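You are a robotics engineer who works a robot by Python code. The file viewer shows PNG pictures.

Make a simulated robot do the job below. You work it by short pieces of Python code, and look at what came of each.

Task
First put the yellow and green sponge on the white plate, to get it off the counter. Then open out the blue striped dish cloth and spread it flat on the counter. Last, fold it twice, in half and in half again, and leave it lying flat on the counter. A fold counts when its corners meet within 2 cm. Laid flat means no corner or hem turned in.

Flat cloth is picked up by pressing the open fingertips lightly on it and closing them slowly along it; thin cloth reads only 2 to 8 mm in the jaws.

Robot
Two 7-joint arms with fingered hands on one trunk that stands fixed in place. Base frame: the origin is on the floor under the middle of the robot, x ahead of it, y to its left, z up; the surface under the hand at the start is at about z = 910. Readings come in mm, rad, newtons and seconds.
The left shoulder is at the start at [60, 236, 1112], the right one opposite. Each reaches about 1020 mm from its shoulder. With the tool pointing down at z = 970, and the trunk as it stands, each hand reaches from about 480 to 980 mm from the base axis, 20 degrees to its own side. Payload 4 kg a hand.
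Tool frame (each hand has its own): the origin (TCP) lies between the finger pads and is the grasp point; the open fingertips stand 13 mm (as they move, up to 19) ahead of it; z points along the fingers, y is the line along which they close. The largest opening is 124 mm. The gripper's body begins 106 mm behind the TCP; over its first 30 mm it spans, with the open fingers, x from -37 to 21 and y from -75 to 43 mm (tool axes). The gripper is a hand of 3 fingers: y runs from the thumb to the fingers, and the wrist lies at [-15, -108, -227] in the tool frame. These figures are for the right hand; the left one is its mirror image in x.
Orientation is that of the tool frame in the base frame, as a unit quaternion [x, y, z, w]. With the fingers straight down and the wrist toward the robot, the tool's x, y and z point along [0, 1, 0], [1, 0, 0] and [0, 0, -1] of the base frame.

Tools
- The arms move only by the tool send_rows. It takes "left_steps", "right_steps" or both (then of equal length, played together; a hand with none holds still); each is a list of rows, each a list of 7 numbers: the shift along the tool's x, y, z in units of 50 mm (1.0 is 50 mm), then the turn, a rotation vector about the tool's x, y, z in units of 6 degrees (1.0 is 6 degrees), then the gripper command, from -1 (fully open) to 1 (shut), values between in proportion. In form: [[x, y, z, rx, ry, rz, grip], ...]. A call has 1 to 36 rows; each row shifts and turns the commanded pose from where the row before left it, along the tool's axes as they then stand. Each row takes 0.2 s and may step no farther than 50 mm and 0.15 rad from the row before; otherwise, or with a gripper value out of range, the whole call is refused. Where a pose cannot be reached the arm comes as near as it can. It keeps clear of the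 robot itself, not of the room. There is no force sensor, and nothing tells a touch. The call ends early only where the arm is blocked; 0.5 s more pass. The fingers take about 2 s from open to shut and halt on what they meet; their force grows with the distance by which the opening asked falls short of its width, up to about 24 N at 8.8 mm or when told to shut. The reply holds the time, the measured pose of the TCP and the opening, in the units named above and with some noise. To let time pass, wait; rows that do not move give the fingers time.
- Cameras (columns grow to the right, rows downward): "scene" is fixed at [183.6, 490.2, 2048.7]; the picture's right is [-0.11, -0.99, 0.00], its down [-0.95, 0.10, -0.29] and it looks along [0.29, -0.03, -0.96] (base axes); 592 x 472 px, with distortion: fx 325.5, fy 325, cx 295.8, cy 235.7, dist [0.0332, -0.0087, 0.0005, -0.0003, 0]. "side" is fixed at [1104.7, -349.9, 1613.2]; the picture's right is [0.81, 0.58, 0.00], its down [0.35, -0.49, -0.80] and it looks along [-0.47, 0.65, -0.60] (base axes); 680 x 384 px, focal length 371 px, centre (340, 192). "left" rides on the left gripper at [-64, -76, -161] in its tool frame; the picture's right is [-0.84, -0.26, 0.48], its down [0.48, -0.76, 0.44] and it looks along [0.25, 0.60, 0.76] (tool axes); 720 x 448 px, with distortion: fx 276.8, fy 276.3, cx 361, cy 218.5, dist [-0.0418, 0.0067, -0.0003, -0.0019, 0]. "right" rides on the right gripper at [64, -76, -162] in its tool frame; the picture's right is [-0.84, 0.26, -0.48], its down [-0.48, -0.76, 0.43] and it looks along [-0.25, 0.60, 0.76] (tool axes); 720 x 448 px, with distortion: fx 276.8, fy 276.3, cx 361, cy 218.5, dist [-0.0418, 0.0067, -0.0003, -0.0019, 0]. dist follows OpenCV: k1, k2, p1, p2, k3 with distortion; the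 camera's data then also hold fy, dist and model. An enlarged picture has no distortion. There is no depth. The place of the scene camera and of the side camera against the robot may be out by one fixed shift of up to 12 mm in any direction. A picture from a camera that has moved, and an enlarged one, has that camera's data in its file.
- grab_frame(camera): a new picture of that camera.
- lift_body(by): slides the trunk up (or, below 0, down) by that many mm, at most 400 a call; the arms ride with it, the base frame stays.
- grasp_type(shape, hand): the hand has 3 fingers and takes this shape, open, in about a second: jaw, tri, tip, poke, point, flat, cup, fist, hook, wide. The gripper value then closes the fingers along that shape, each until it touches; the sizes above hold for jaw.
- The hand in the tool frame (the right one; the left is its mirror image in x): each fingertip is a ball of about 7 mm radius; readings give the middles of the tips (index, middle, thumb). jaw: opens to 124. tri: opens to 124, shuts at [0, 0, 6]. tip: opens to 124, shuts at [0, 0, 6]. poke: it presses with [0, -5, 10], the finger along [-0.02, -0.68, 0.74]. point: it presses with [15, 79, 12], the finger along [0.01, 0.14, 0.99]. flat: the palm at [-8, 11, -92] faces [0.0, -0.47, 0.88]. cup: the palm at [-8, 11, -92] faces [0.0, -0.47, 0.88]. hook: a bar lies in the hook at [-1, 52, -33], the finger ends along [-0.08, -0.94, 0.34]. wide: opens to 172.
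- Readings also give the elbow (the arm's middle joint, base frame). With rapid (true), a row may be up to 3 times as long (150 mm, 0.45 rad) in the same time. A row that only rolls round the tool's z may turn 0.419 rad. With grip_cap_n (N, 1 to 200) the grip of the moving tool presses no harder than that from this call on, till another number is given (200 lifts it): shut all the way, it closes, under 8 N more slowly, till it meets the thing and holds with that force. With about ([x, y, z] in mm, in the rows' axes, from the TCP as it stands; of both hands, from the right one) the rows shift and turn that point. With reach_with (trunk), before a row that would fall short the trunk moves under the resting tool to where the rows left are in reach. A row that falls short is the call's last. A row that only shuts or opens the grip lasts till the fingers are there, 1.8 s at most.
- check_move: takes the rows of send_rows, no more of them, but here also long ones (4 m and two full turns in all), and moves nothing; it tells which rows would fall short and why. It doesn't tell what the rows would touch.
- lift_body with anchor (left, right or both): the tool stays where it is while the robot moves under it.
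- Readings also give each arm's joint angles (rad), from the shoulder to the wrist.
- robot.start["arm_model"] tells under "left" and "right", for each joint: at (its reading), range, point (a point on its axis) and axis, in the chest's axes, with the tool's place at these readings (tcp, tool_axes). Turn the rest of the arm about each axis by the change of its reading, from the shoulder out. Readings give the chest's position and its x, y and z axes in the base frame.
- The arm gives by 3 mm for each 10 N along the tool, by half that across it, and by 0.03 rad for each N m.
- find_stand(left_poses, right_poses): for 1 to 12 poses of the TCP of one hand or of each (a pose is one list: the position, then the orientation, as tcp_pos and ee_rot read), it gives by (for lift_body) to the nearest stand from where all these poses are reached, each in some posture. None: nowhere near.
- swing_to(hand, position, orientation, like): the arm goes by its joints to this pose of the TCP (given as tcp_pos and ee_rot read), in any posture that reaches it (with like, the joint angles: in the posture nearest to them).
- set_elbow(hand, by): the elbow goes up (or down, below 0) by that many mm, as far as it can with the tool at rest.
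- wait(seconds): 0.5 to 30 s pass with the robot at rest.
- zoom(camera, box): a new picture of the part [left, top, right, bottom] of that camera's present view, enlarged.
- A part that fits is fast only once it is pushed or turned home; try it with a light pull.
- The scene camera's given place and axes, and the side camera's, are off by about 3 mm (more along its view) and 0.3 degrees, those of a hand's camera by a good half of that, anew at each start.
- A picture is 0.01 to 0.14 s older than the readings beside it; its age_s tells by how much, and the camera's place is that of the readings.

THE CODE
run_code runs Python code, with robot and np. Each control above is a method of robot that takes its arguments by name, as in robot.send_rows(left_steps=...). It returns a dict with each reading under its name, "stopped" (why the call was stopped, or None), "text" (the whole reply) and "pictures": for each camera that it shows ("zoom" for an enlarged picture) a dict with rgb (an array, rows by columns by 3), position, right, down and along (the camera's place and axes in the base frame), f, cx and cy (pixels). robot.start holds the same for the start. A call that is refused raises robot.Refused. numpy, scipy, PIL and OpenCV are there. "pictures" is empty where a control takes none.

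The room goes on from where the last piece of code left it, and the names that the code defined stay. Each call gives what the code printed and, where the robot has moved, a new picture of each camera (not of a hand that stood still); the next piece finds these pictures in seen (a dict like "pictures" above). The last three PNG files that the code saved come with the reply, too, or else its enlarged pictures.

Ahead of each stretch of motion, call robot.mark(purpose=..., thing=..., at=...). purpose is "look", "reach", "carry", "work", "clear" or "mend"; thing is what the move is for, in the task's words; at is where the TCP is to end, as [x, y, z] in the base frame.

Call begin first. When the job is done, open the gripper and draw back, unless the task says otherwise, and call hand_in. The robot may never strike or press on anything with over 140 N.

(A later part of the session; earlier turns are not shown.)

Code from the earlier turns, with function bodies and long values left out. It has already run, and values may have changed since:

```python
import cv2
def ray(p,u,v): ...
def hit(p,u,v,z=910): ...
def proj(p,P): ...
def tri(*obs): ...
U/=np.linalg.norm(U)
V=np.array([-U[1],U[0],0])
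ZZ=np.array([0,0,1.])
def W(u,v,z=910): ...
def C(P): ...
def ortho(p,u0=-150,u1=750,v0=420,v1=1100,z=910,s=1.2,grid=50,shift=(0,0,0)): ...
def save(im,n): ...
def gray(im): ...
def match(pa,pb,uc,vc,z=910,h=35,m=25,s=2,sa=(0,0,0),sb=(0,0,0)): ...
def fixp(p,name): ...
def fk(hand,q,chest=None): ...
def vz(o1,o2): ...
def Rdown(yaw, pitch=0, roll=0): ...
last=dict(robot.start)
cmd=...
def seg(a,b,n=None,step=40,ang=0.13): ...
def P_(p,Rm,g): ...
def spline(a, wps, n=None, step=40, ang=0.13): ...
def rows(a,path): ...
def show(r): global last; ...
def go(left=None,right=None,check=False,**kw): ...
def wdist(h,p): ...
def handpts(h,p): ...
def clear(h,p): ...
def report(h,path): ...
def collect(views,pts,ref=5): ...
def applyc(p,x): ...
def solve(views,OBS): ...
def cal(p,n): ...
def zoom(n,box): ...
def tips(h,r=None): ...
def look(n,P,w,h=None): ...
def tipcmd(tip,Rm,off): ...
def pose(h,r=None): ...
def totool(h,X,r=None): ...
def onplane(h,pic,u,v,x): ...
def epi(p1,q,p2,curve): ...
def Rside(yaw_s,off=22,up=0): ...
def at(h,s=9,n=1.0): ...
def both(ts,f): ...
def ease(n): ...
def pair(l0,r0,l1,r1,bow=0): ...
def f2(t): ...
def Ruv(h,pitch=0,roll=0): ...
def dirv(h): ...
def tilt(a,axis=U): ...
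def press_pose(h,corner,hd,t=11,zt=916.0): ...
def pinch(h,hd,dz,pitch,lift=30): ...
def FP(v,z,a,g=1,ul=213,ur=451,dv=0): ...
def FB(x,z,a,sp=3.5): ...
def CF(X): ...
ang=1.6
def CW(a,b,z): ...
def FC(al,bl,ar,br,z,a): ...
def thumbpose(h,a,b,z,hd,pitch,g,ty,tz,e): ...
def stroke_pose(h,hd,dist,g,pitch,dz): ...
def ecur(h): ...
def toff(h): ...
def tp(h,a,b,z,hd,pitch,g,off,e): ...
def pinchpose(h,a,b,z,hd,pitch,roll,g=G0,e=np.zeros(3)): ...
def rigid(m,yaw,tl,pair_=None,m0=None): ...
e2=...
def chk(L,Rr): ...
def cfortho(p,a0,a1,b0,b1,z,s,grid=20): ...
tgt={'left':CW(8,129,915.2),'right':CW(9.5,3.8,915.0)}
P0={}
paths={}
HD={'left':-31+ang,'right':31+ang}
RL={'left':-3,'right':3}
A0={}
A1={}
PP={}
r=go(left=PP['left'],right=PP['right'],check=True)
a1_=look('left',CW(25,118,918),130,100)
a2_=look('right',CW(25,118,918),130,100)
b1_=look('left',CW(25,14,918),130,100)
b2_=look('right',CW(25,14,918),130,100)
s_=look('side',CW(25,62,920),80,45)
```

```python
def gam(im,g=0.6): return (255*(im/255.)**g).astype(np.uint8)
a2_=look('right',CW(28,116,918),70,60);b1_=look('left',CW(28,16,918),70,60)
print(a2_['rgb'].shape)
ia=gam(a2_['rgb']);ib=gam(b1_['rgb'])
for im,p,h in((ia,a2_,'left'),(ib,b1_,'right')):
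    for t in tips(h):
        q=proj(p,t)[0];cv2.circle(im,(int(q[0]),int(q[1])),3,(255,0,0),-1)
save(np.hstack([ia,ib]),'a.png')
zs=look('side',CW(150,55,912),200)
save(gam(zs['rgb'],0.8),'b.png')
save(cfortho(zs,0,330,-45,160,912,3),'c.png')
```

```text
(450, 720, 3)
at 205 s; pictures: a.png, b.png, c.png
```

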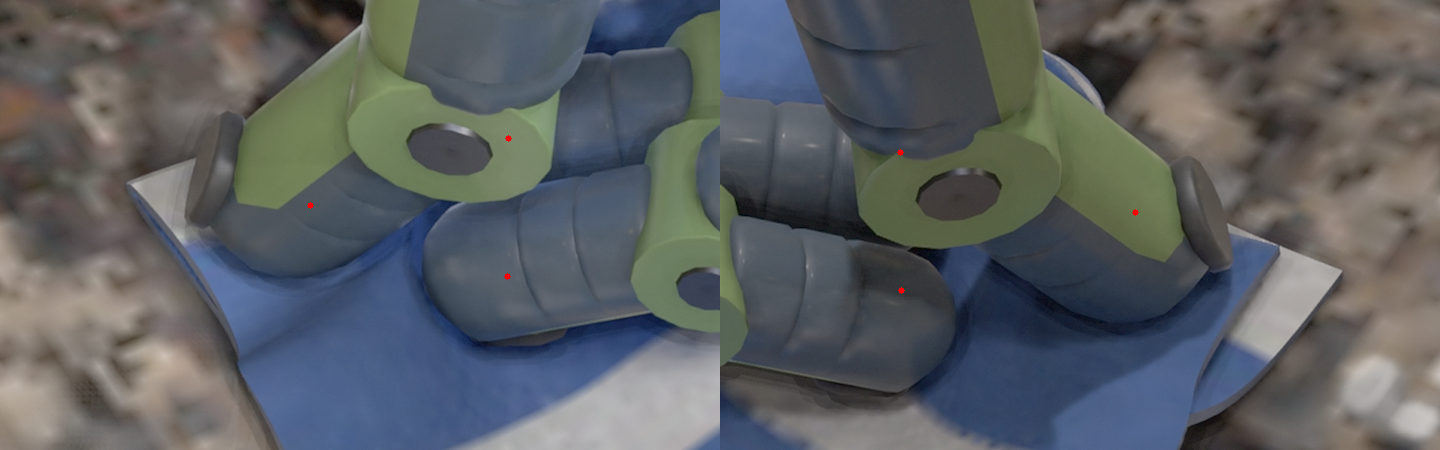

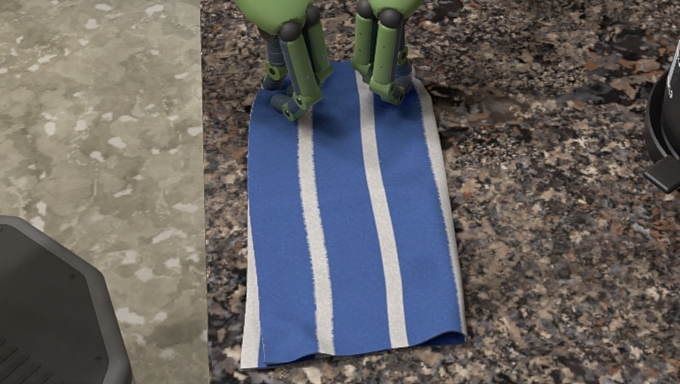

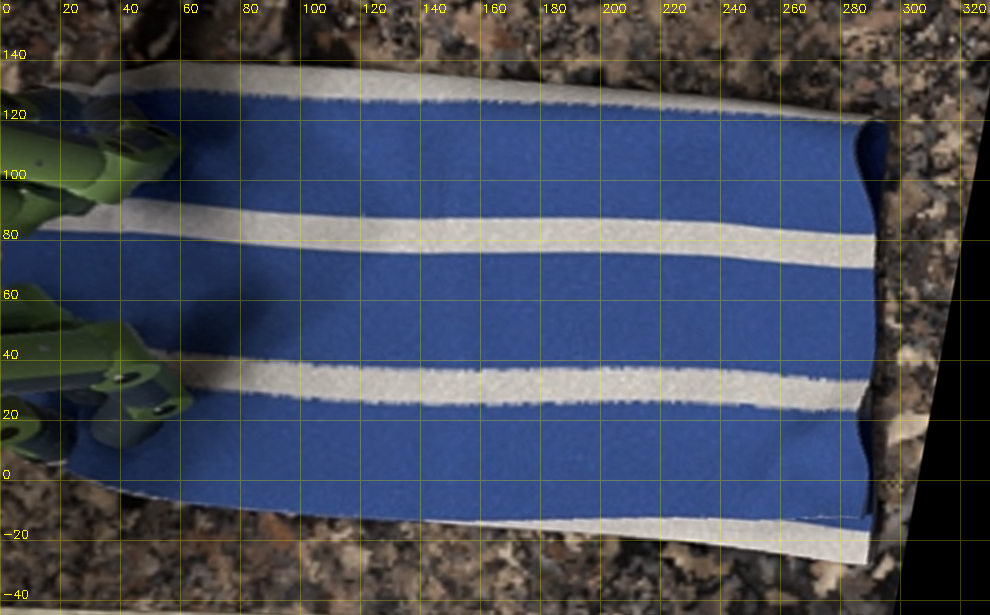

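```python
A2={}
for h in HD:
    A2[h]=P_(A1[h][0]+[0,0,32],Ruv(HD[h],-3,RL[h]),1.0)
L_=PP['left'][6:]+[A1['left']]*3+seg(A1['left'],A2['left'],n=4);R_=PP['right'][6:]+[A1['right']]*3+seg(A1['right'],A2['right'],n=4)
r=go(left=L_,right=R_,check=True)
if 'every row' in r['text']:
    go(left=L_,right=R_)
    for h in('left','right'): print(h,[CF(t) for t in tips(h)])
    zl=look('left',CW(25,62,935),290,230);zr=look('right',CW(25,62,935),290,230)
    save(gam(zl['rgb'],.8),'a.png');save(gam(zr['rgb'],.8),'b.png');save(look('side',CW(30,62,935),113)['rgb'],'c.png')
```

```text
every row is in reach
left fingertips at the last pose, as now bent (base frame): [[628.0, 254.0, 947.0], [645.0, 257.0, 945.0], [632.0, 273.0, 944.0]]
right fingertips at the last pose, as now bent (base frame): [[584.0, 200.0, 948.0], [581.0, 183.0, 947.0], [561.0, 197.0, 946.0]]
left uvz [257.6 636.5 950.7] err [-1.4 -0.7  1.3] aerr 0.2 g 1.00 gap 1.0 [[-8.2, 5.4, 4.2], [9.8, 7.0, 3.6], [0.8, -6.6, 6.3]] q [-0.073, 0.634, -0.33, 1.607, -2.585, -0.937, 1.311]
right uvz [263.5 543.4 951.8] err [-2.  -2.8  1.8] aerr 0.2 g 1.00 gap 2.3 [[7.7, 4.6, 2.9], [-8.7, 6.7, 3.7], [0.4, -6.1, 6.9]] q [-1.363, 1.171, -0.873, 1.593, 0.127, 0.518, 0.97]
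t 208.5 stopped None chest [3.2, 2.2, 1112.9]
left [array([ 37.6, 101.9, 946.6]), array([ 48.2, 116.5, 946.2]), array([ 31.8, 115.7, 944.7])]
right [array([ 40.4,  27.6, 949.1]), array([ 50.6,  14.6, 947.3]), array([ 34.8,  15.9, 945.3])]
at 211 s; pictures: scene, right, left, side, a.png, b.png, c.png
```

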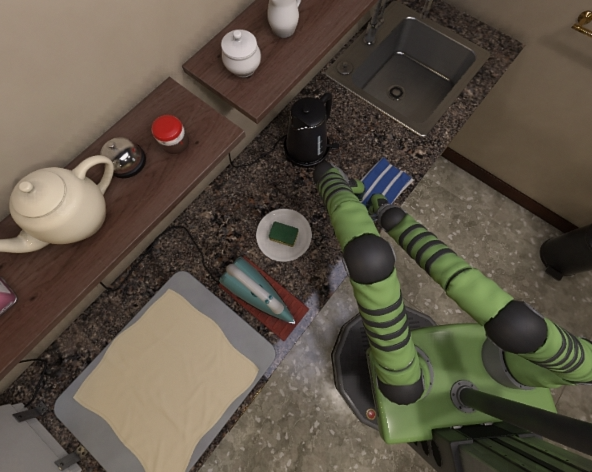

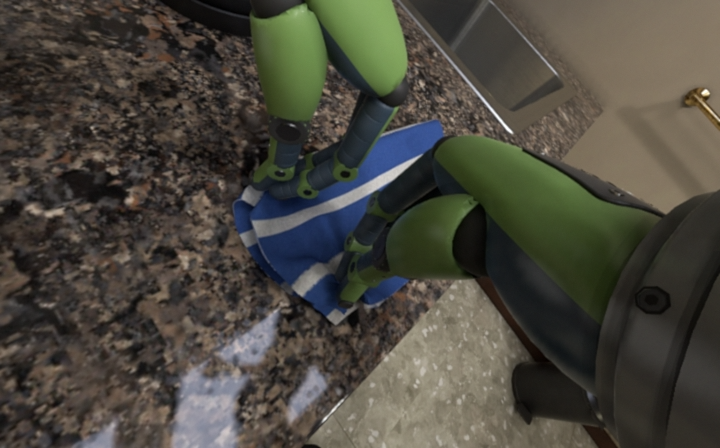

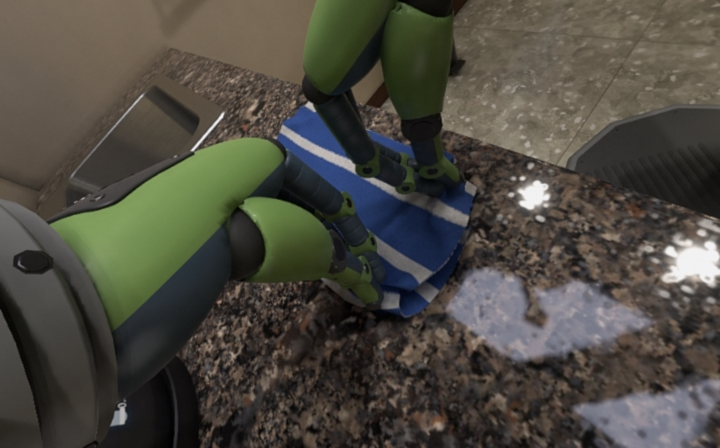

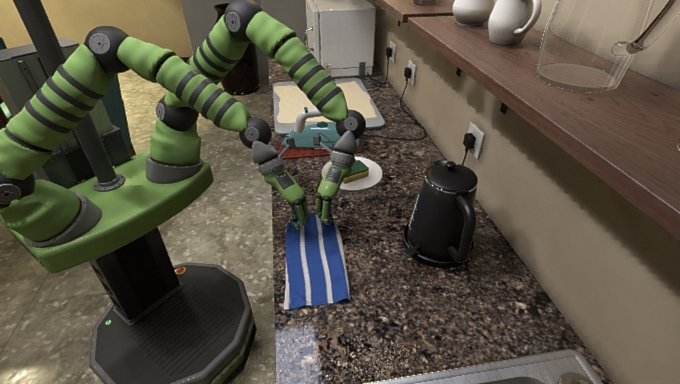

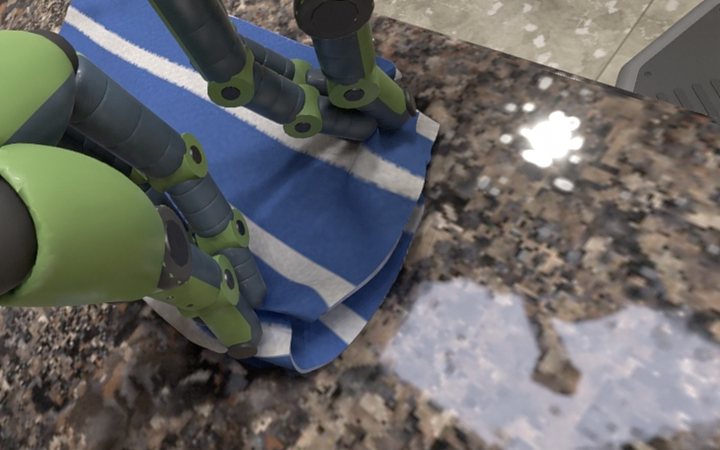

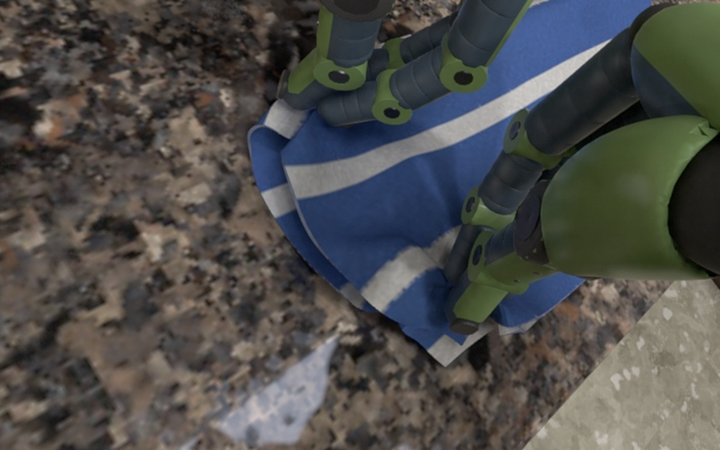

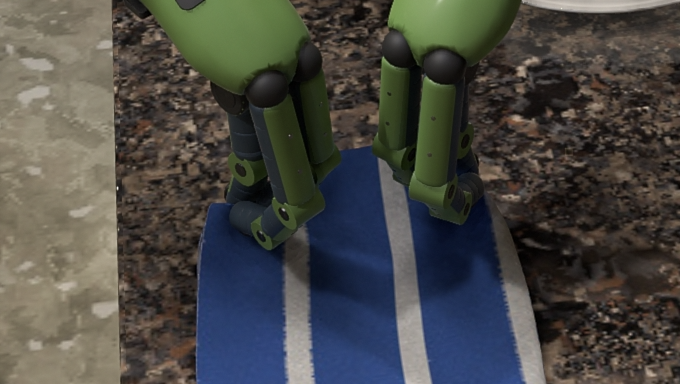

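```python
a1_=look('left',CW(25,118,935),130,100);a2_=look('right',CW(25,118,935),130,100)
b1_=look('left',CW(30,14,938),130,100);b2_=look('right',CW(30,14,938),130,100)
save(gam(np.hstack([a1_['rgb'],a2_['rgb']]),.7),'a.png');save(gam(np.hstack([b1_['rgb'],b2_['rgb']]),.7),'b.png')
```

```text
at 211 s; pictures: a.png, b.png
```

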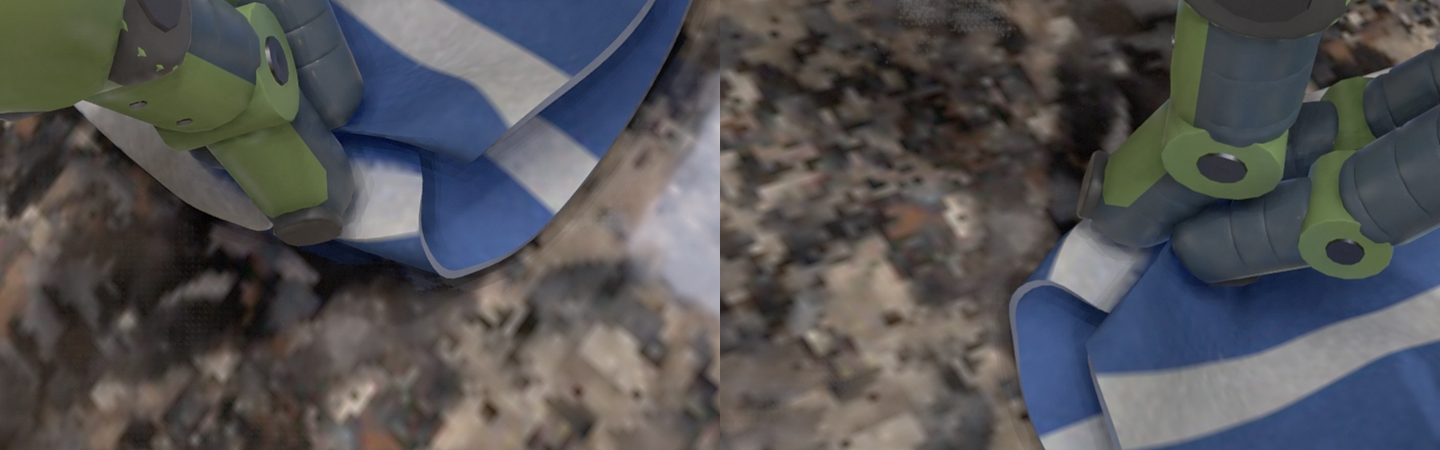

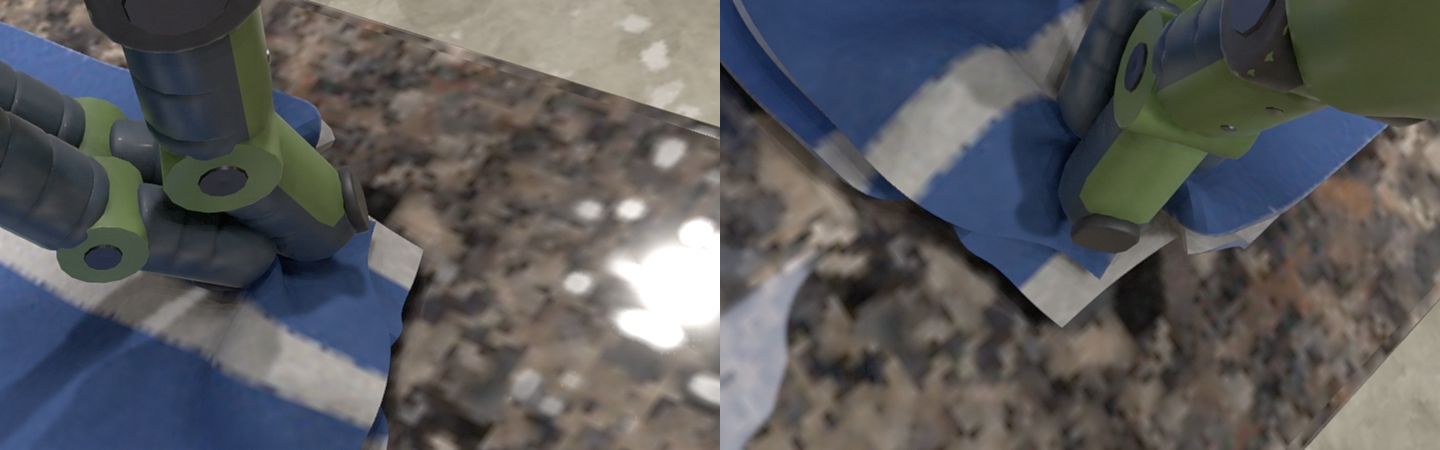

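```python
for n,o in dict(white=((b1_,422,250),(b2_,342,326)),blue=((b1_,375,222),(b2_,382,278)),bluewhite_edge=((b1_,408,290),(b2_,301,287)),
   crease_white_edge=((a1_,420,232),(a2_,327,280)),crease_apex=((a1_,447,276),(a2_,292,298)),topkink=((a1_,475,163),(a2_,367,345)),topstripe=((a1_,508,128),(a2_,377,374)),botstripe=((a1_,553,217),(a2_,320,437)),botkink=((b1_,401,333),(b2_,235,232))).items():
    X,e=tri(*o);print(n,CF(X),e)
```

```text
white [ 28.5   0.3 910.3] [0.4, 0.4]
blue [ 35.1   3.3 920.2] [0.3, 0.3]
bluewhite_edge [ 25.1  10.2 914.1] [0.3, 0.3]
crease_white_edge [ 16.3 113.3 933.7] [0.6, 0.6]
crease_apex [ 12.5 116.6 924.6] [0.1, 0.1]
topkink [ 14.8  99.9 935.9] [0.5, 0.5]
topstripe [ 11.7  92.9 941.9] [0.5, 0.5]
botstripe [  8.9  99.3 906. ] [0.5, 0.5]
botkink [ 15.9  24.8 930.8] [0.4, 0.4]
at 211 s; pictures: none, as the robot has not moved
```

```python
b1_=look('left',CW(42,4,935),70,50);b2_=look('right',CW(42,0,930),80,50)
save(gam(np.hstack([b1_['rgb'],b2_['rgb']]),.7),'b.png')
s_=look('side',CW(45,10,925),60,34);save(gam(cv2.resize(s_['rgb'],None,fx=1.6,fy=1.6,interpolation=cv2.INTER_CUBIC),.7),'c.png')
```

```text
at 211 s; pictures: b.png, c.png
```

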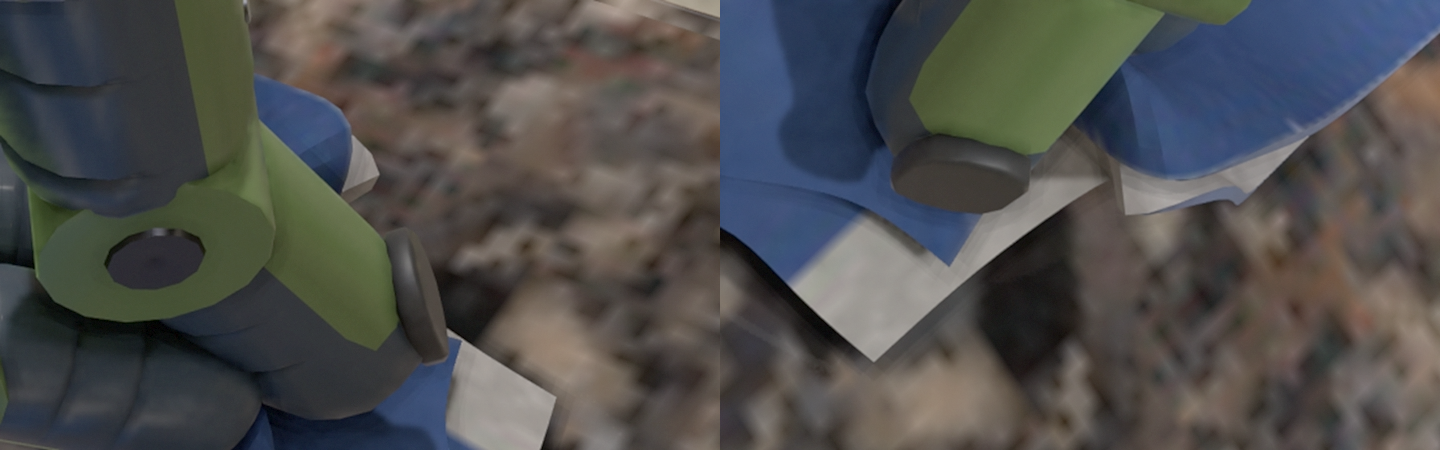

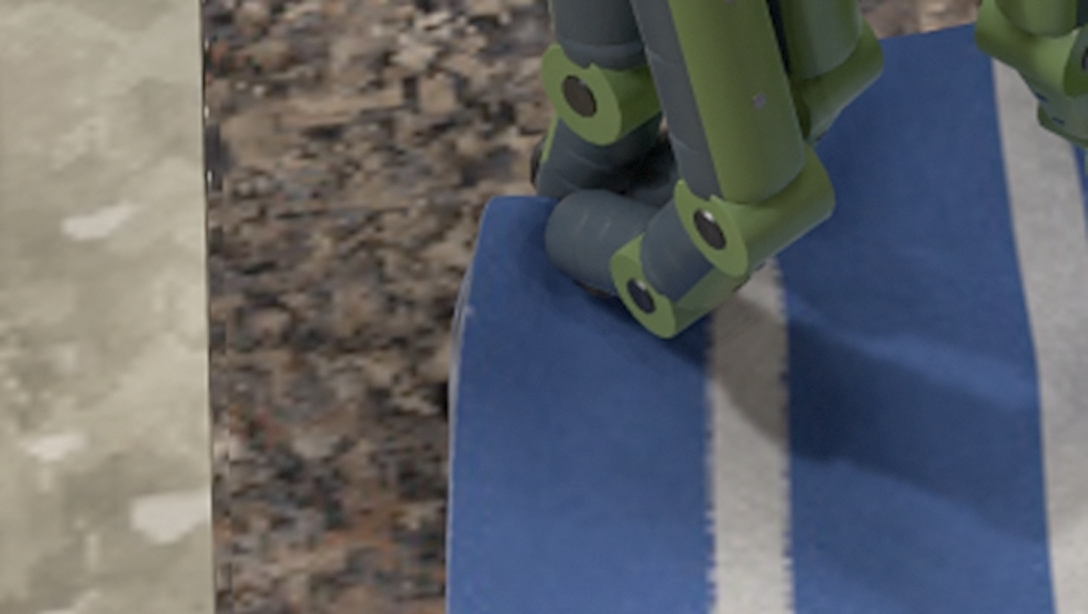

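```python
X,e=tri((b1_,379,176),(b2_,406,215));print(CF(X),e)
X,e,w_=epi(b1_,(352,140),b2_,[(390,150),(420,172),(460,178),(520,162),(580,135)]);print(CF(X),e,w_)
X,e,w_=epi(b1_,(372,155),b2_,[(406,215),(460,205),(520,190),(580,140)]);print(CF(X),e,w_)
```

```text
[ 43.1  -0.7 935.7] [0.4, 0.4]
[ 44.2   0.6 942.4] [0.0, 0.0] [446.7 176. ]
[ 44.7  -1.8 936.8] [0.0, 0.0] [437.5 209.2]
at 211 s; pictures: none, as the robot has not moved
```

```python
cl=P_(cmd['left'][0]+e2*2.5,cmd['left'][1],1.0);cr=P_(cmd['right'][0]-e2*2.0,cmd['right'][1],1.0)
from scipy.interpolate import PchipInterpolator
def rpath(keys,n):
    K=np.array(keys,float)  # u,v,z,yaw,tilt
    d=np.maximum(np.linalg.norm(np.diff(K[:,:3],axis=0),axis=1)/30,np.hypot(np.diff(K[:,3]),np.diff(K[:,4]))/6)
    S=np.r_[0,np.cumsum(d)];Q=PchipInterpolator(S,K)(ease(n)*S[-1])
    A=[rigid(W(*q[:3]),q[3],q[4]) for q in Q]
    return [a for a,b in A],[b for a,b in A]
m0=C((cl[0]+cr[0])/2);print(m0)
UL=360
keys=[[*m0,0,0],[282,590,1040,0,0],[322,585,1140,6,0],[348,565,1203,32,0],[UL,510,1210,68,0],[UL,452,1203,88.4,0]]
L_,R_=rpath(keys,28)
report('left',L_);report('right',R_)
ahead=[rigid(W(UL,448,1150),88.4,3),rigid(W(UL,520,1130),88.4,10),rigid(W(UL,600,1100),88.4,18),rigid(W(UL,710,1045),88.4,24),rigid(W(UL,630,1010),88.4,12),rigid(W(UL,555,930),88.4,0)]
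print(chk(L_+[a for a,b in ahead],R_+[b for a,b in ahead]))
```

```text
[262.2 591.9 949.7]
left 28 rows; wrist max 661 {'kettle': 141, 'handle': 261, 'switch': 196, 'shelf': 96}
right 28 rows; wrist max 668 {'kettle': 254, 'handle': 328, 'switch': 248, 'shelf': 277}
every row is in reach
left fingertips at the last pose, as now bent (base frame): [[619.0, 159.0, 927.0], [616.0, 177.0, 926.0], [606.0, 165.0, 924.0]]
right fingertips at the last pose, as now bent (base frame): [[674.0, 107.0, 929.0], [690.0, 105.0, 928.0], [678.0, 95.0, 926.0]]
at 211 s; pictures: scene, side
```

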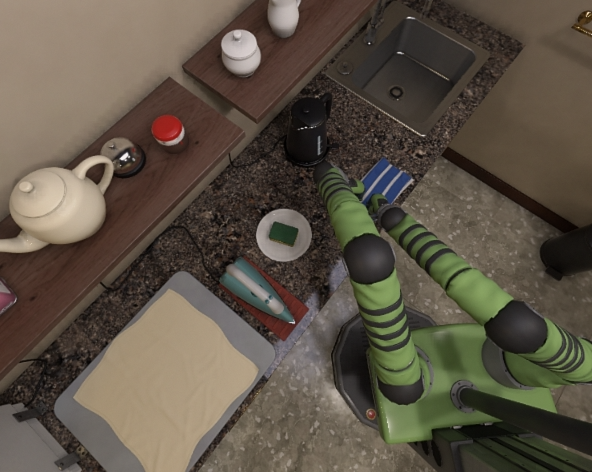

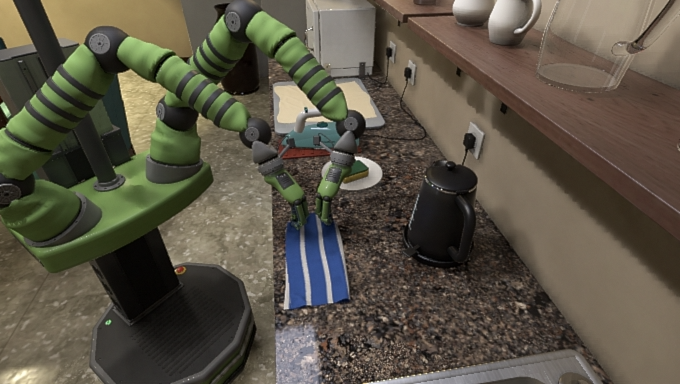

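```python
robot.mark(purpose='work',thing='blue striped dish cloth (second fold: lift the strip)',at=[float(x) for x in L_[-1][0]])
print([round(p[0][2]) for p in L_])
go(left=L_[:12],right=R_[:12])
m=(pose('left')[0]+pose('right')[0])/2
zl=look('left',m-[0,0,40],330,260);zr=look('right',m-[0,0,40],330,260)
save(gam(zl['rgb'],.8),'a.png');save(gam(zr['rgb'],.8),'b.png');save(look('side',m-[0,0,110],260)['rgb'],'c.png')
```

```text
[963, 978, 995, 1013, 1032, 1052, 1075, 1098, 1121, 1140, 1157, 1173, 1188, 1198, 1203, 1205, 1206, 1208, 1208, 1209, 1210, 1210, 1209, 1208, 1207, 1206, 1204, 1203]
left uvz [ 319.1  620.9 1173.3] err [-0.8 -3.6  0.1] aerr 0.3 g 1.00 gap 0.9 [[-8.2, 5.4, 4.2], [9.8, 7.0, 3.6], [0.8, -6.6, 6.3]] q [-0.445, 0.508, -0.59, 1.33, -2.616, -1.176, 1.85]
right uvz [ 348.5  532.2 1174.9] err [-1.4 -1.5  1.1] aerr 0.2 g 1.00 gap 2.2 [[7.7, 4.6, 2.9], [-8.7, 6.7, 3.7], [0.4, -6.1, 6.9]] q [-1.215, 0.796, -0.836, 1.377, 0.01, 0.805, 0.543]
t 213.5 stopped None chest [1.0, 0.4, 1111.7]
at 215 s; pictures: scene, right, left, side, a.png, b.png, c.png
```

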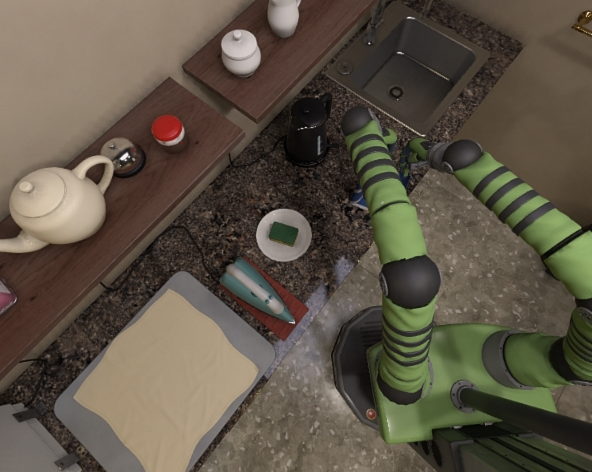

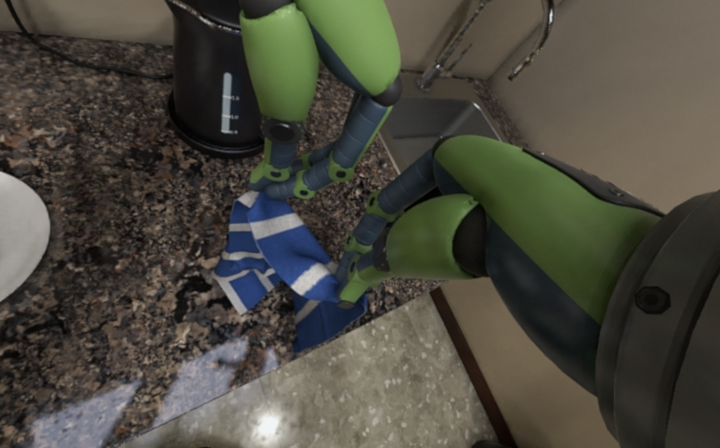

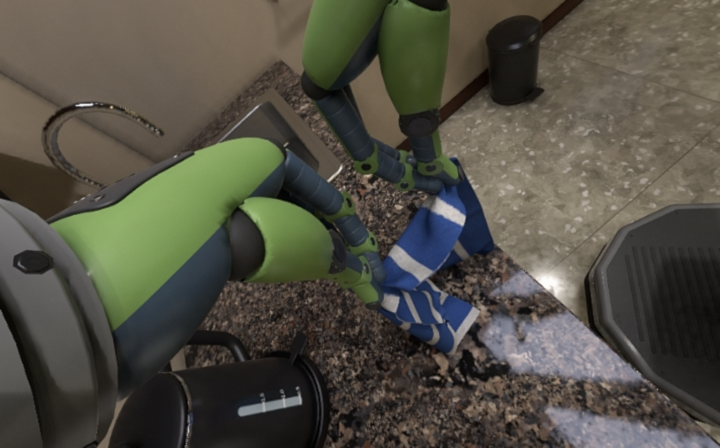

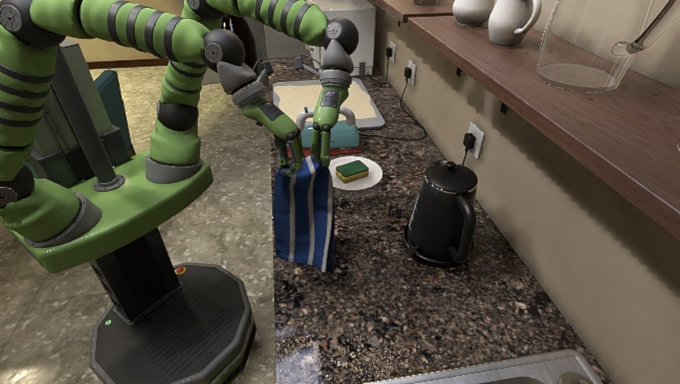

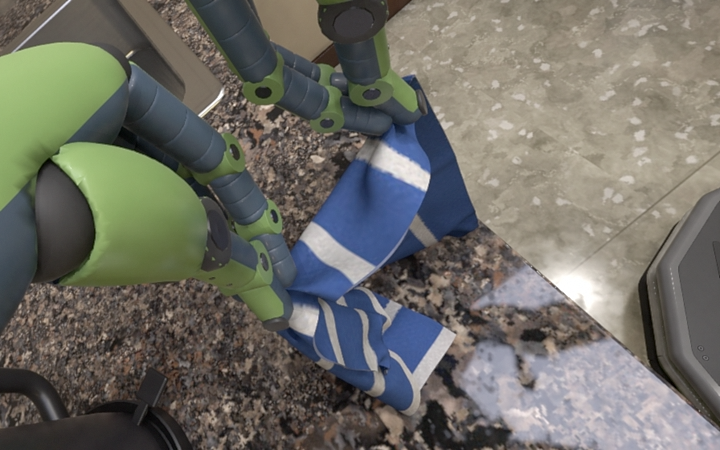

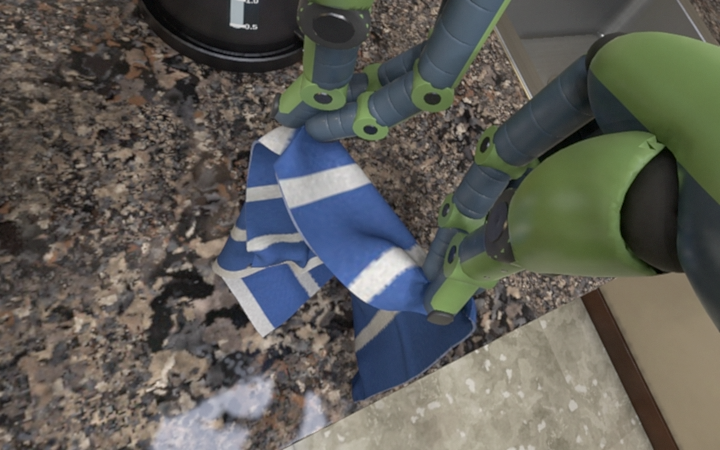

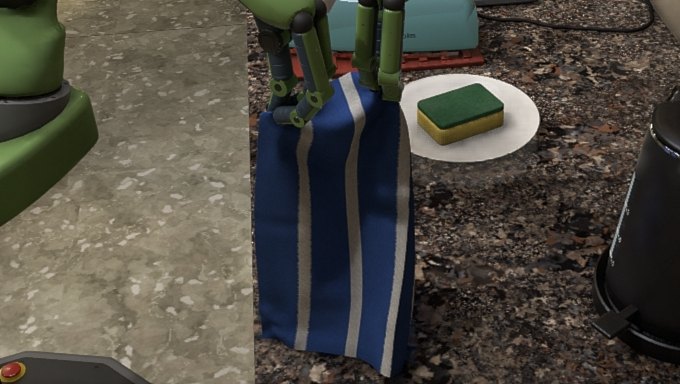

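```python
c=W(300,600,1000)
zl=look('left',c,150,110);zr=look('right',c,150,110)
save(gam(np.hstack([zl['rgb'],zr['rgb']]),.7),'a.png')
save(gam(look('scene',W(330,580,1020),130)['rgb'],.7),'b.png')
for h in('left','right'):
    z_=look(h,pose(h)[0]+[0,0,-5],110,90)
    if h=='left': t1=z_['rgb']
    else: t2=z_['rgb']
z2=look('left',pose('right')[0]+[0,0,-5],90,70)
save(gam(np.hstack([t2,z2['rgb']]),.7),'c.png')
print(last['left_elbow'],last['right_elbow'])
```

```text
[269.1, 278.1, 1445.2] [194.1, -69.1, 1450.1]
at 216 s; pictures: a.png, b.png, c.png
```

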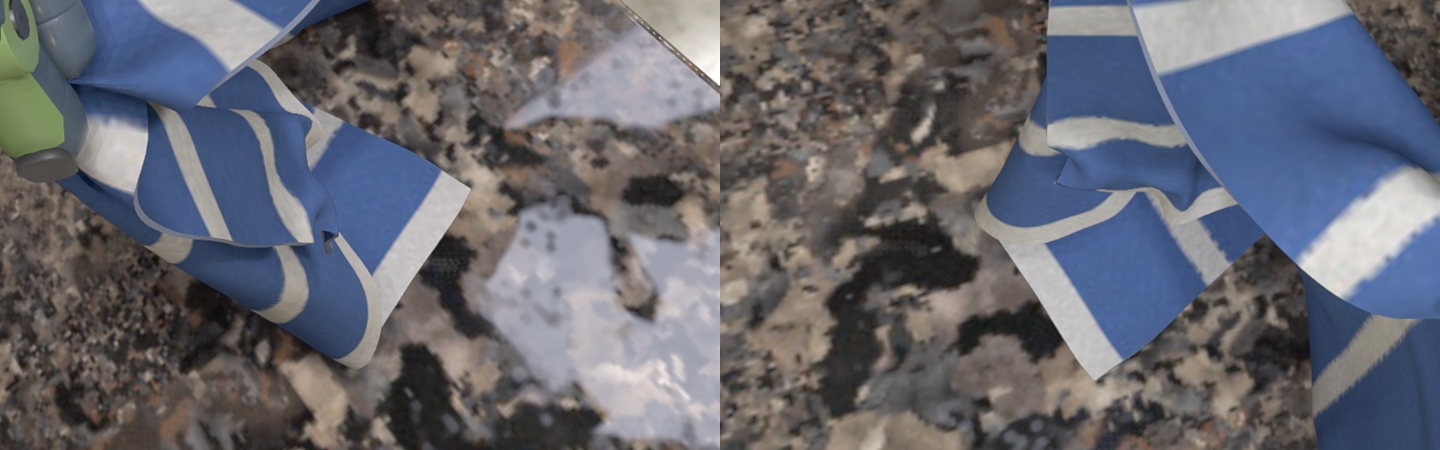

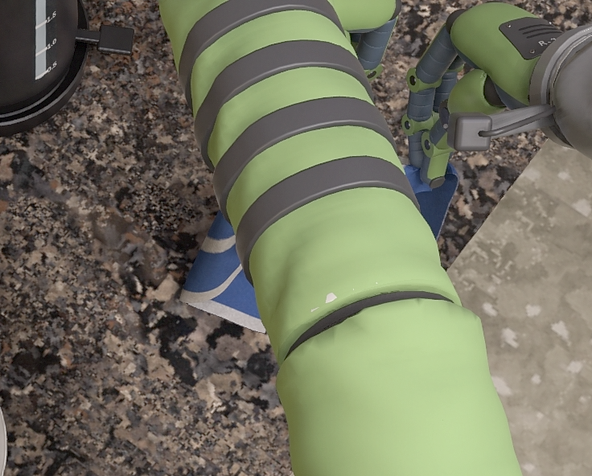

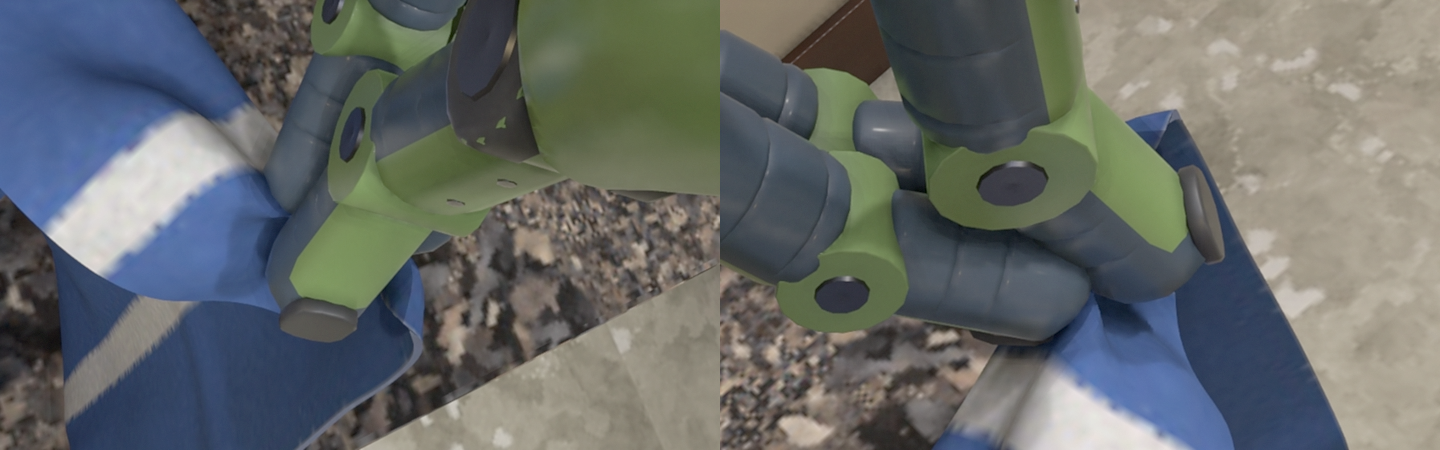

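```python
X,e=tri((zl,328,253),(zr,336,184));print(C(X),e)
X2,e=tri((zl,470,189),(zr,377,380));print('BR',C(X2),e)
z1=look('left',X,60,45);z2=look('right',X,60,45)
save(gam(np.hstack([z1['rgb'],z2['rgb']]),.7),'a.png')
s_=look('side',W(350,560,960),150);save(gam(cv2.resize(s_['rgb'],None,fx=1.6,fy=1.6,interpolation=cv2.INTER_CUBIC),.6),'b.png')
```

```text
[ 294.5  610.5 1014. ] [1.3, 1.3]
BR [299.1 565.6 919.5] [0.8, 0.8]
at 216 s; pictures: a.png, b.png
```

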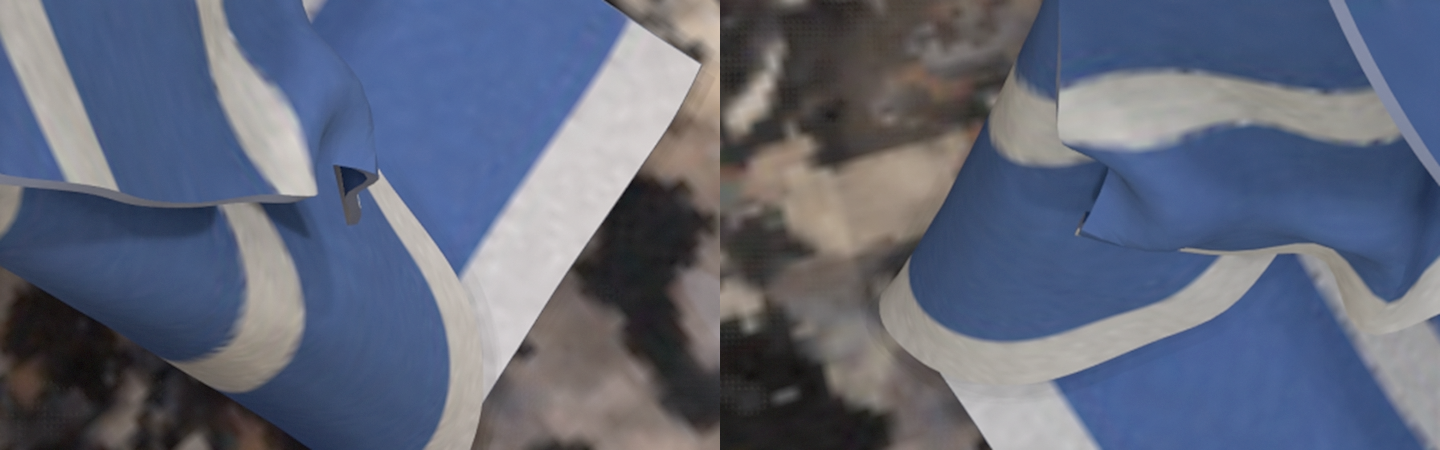

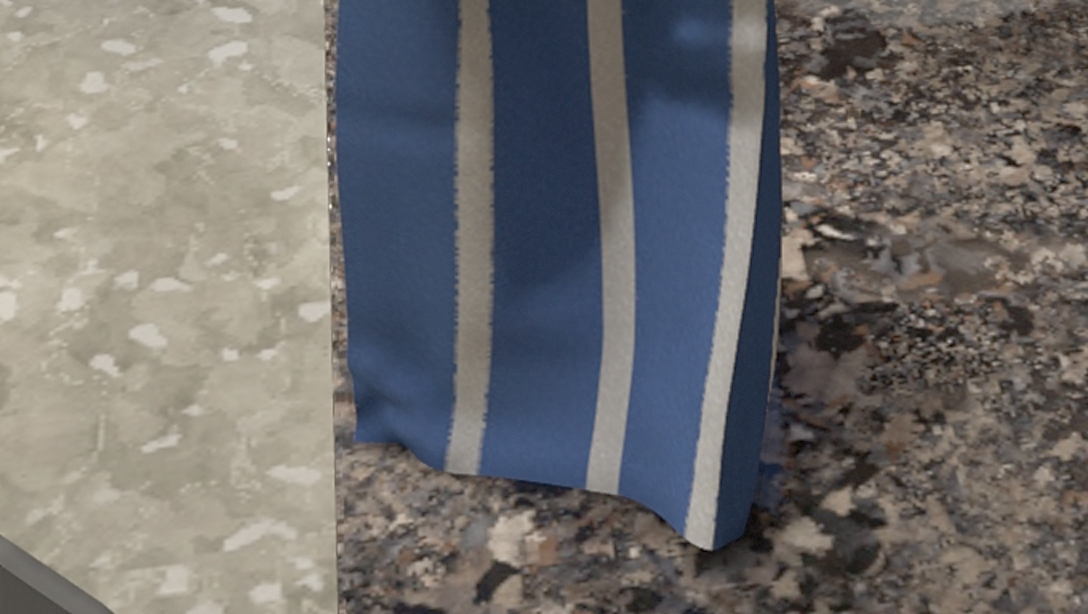

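```python
def Rzy(z,y):
    z=np.array(z,float);z/=np.linalg.norm(z);y=np.array(y,float);y=y-z*(y@z);y/=np.linalg.norm(y)
    return np.stack([np.cross(y,z),y,z],1)
def zdir(h,down): return dirv(h)*np.cos(np.radians(down))-ZZ*np.sin(np.radians(down))
l0=cmd['left'];r0=cmd['right']
sh=V*30+U*12
l1=P_(l0[0]+sh,l0[1],0.3);r1=P_(r0[0]+sh,r0[1],1.0)
l2=P_(l1[0]-U*45+V*10+[0,0,15],Ruv(5,0),0.3)
l3=P_(W(262,612,1130),Rzy(zdir(-5,62),dirv(50)),0.3)
l4=P_(W(280,585,1075),Rzy(zdir(0,38),dirv(82)),0.3)
r2=P_(W(395,570,1215),Ruv(68,5,3),1.0);r3=P_(W(450,580,1288),Ruv(112,20,0),1.0)
L_=seg(l0,l1,n=5)+[l1]+spline(l1,[l2,l3,l4],n=21)
R_=seg(r0,r1,n=5)+[r1]*2+spline(r1,[r2,r3],n=20)
report('left',L_);report('right',R_)
lg=P_(W(390,575,1025),Rzy(zdir(0,20),dirv(90)),0.3)
print(chk(L_+seg(l4,lg,n=3),R_))
print(max(np.linalg.norm(r[3:6])*6 for r in rows(l0,L_)),max(np.linalg.norm(r[3:6])*6 for r in rows(r0,R_)))
```

```text
left 27 rows; wrist max 686 {'kettle': 164, 'handle': 247, 'switch': 246, 'shelf': 86}
right 27 rows; wrist max 723 {'kettle': 241, 'handle': 298, 'switch': 302, 'shelf': 234}
every row is in reach
left fingertips at the last pose, as now bent (base frame): [[690.0, 124.0, 1033.0], [687.0, 130.0, 1016.0], [682.0, 116.0, 1023.0]]
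right fingertips at the last pose, as now bent (base frame): [[721.0, 95.0, 1289.0], [737.0, 90.0, 1289.0], [724.0, 84.0, 1282.0]]
6.55128842653987 4.0928230161439885
at 216 s; pictures: scene, side
```

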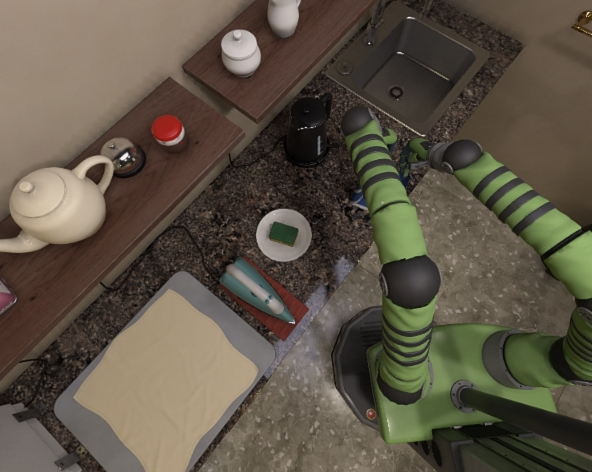

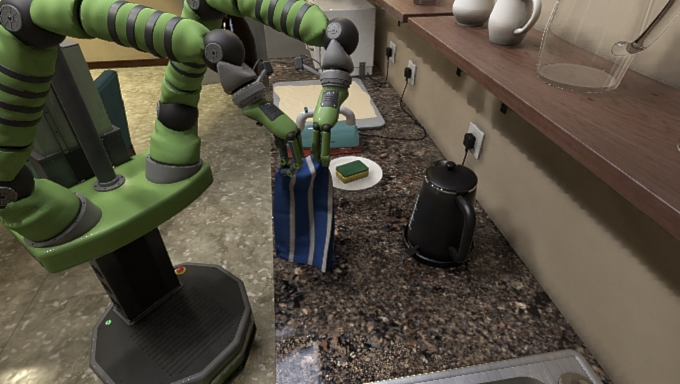

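```python
robot.mark(purpose='mend',thing='blue striped dish cloth (first fold fell open; take its white corner)',at=[float(x) for x in l4[0]])
go(left=L_[:7],right=R_[:7])
m=(pose('left')[0]+pose('right')[0])/2
zl=look('left',m-[0,0,40],330,260);zr=look('right',m-[0,0,40],330,260)
save(gam(zl['rgb'],.8),'a.png');save(gam(zr['rgb'],.8),'b.png');save(look('side',m-[0,0,110],260)['rgb'],'c.png')
```

```text
left uvz [ 319.4  656.4 1179.2] err [-2.1 -1.7  1.6] aerr 0.1 g 0.30 gap 43.7 [[-7.9, 28.5, 5.7], [9.2, 29.0, 4.6], [0.0, -29.1, 7.1]] q [-0.398, 0.553, -0.609, 1.234, -2.588, -1.196, 1.874]
right uvz [ 359.7  561.2 1175. ] err [-2.1 -2.4  1.2] aerr 0.2 g 1.00 gap 2.2 [[7.7, 4.6, 2.9], [-8.7, 6.7, 3.7], [0.4, -6.1, 6.9]] q [-1.136, 0.862, -0.798, 1.243, 0.035, 0.852, 0.527]
t 218.2 stopped None chest [1.1, 0.4, 1111.7]
at 220 s; pictures: scene, right, left, side, a.png, b.png, c.png
```

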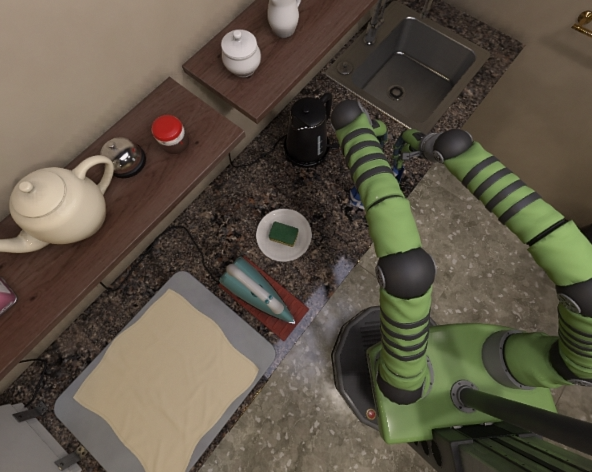

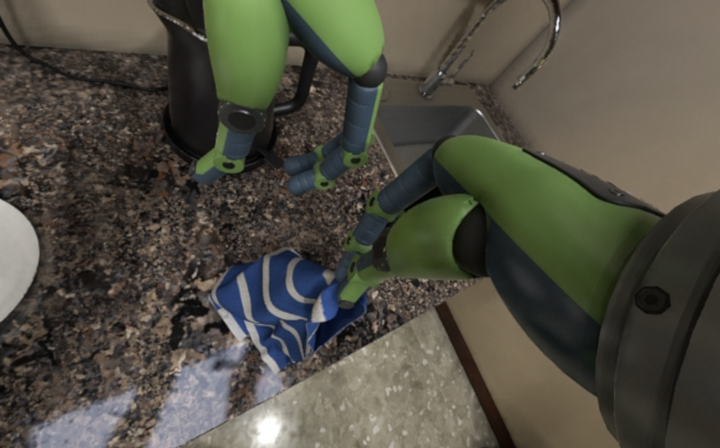

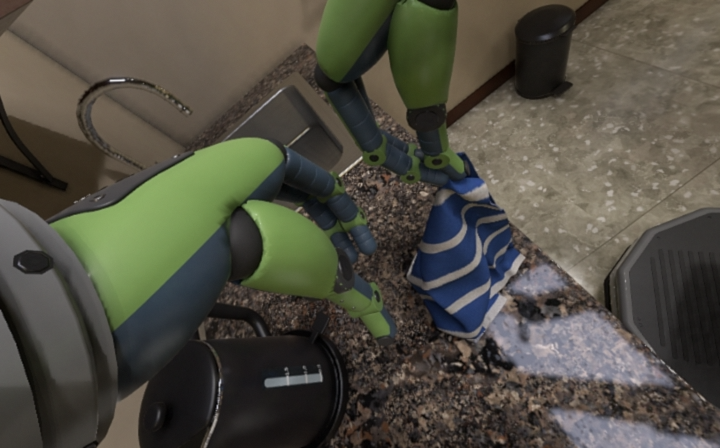

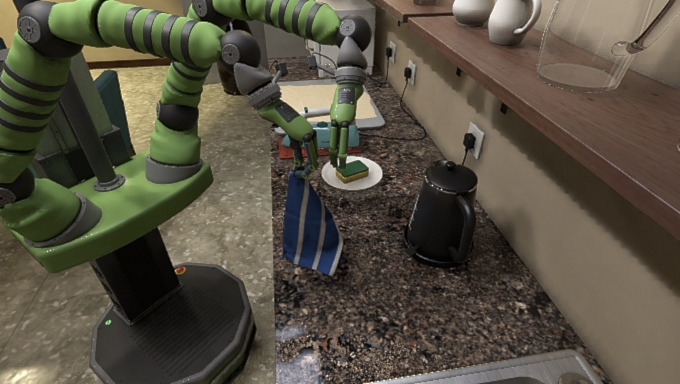

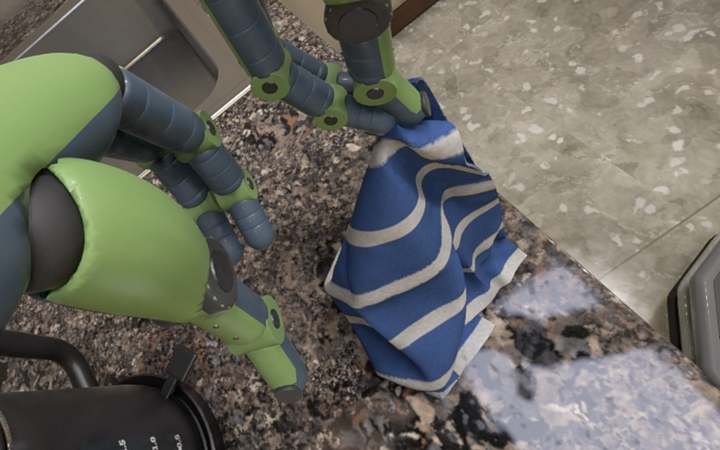

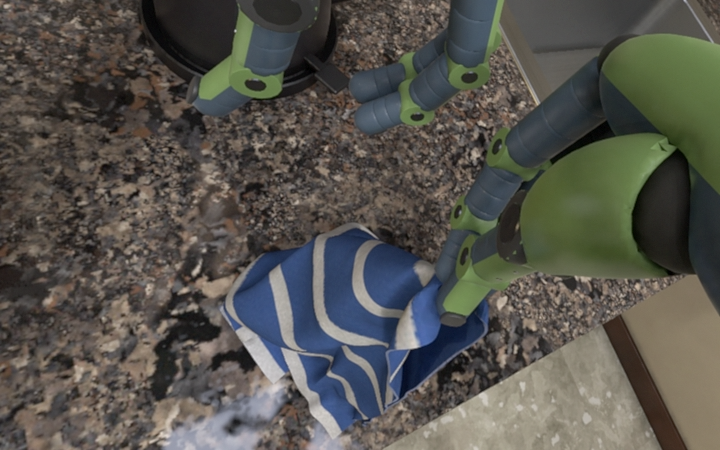

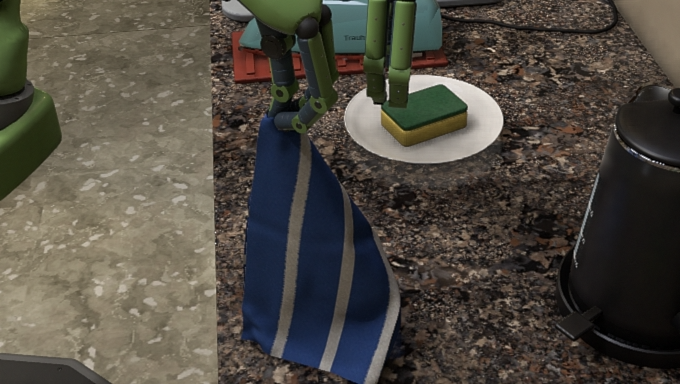

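```python
X,e=tri((zl,527,255),(zr,335,438));print(C(X),e)
z1=look('left',X+V*20+ZZ*20,110,80);z2=look('right',X+V*20+ZZ*20,110,80)
save(gam(np.hstack([z1['rgb'],z2['rgb']]),.7),'a.png')
save(gam(look('scene',X,100)['rgb'],.7),'b.png')
```

```text
[331.8 506.2 908.9] [1.0, 1.0]
at 224 s; pictures: a.png, b.png
```

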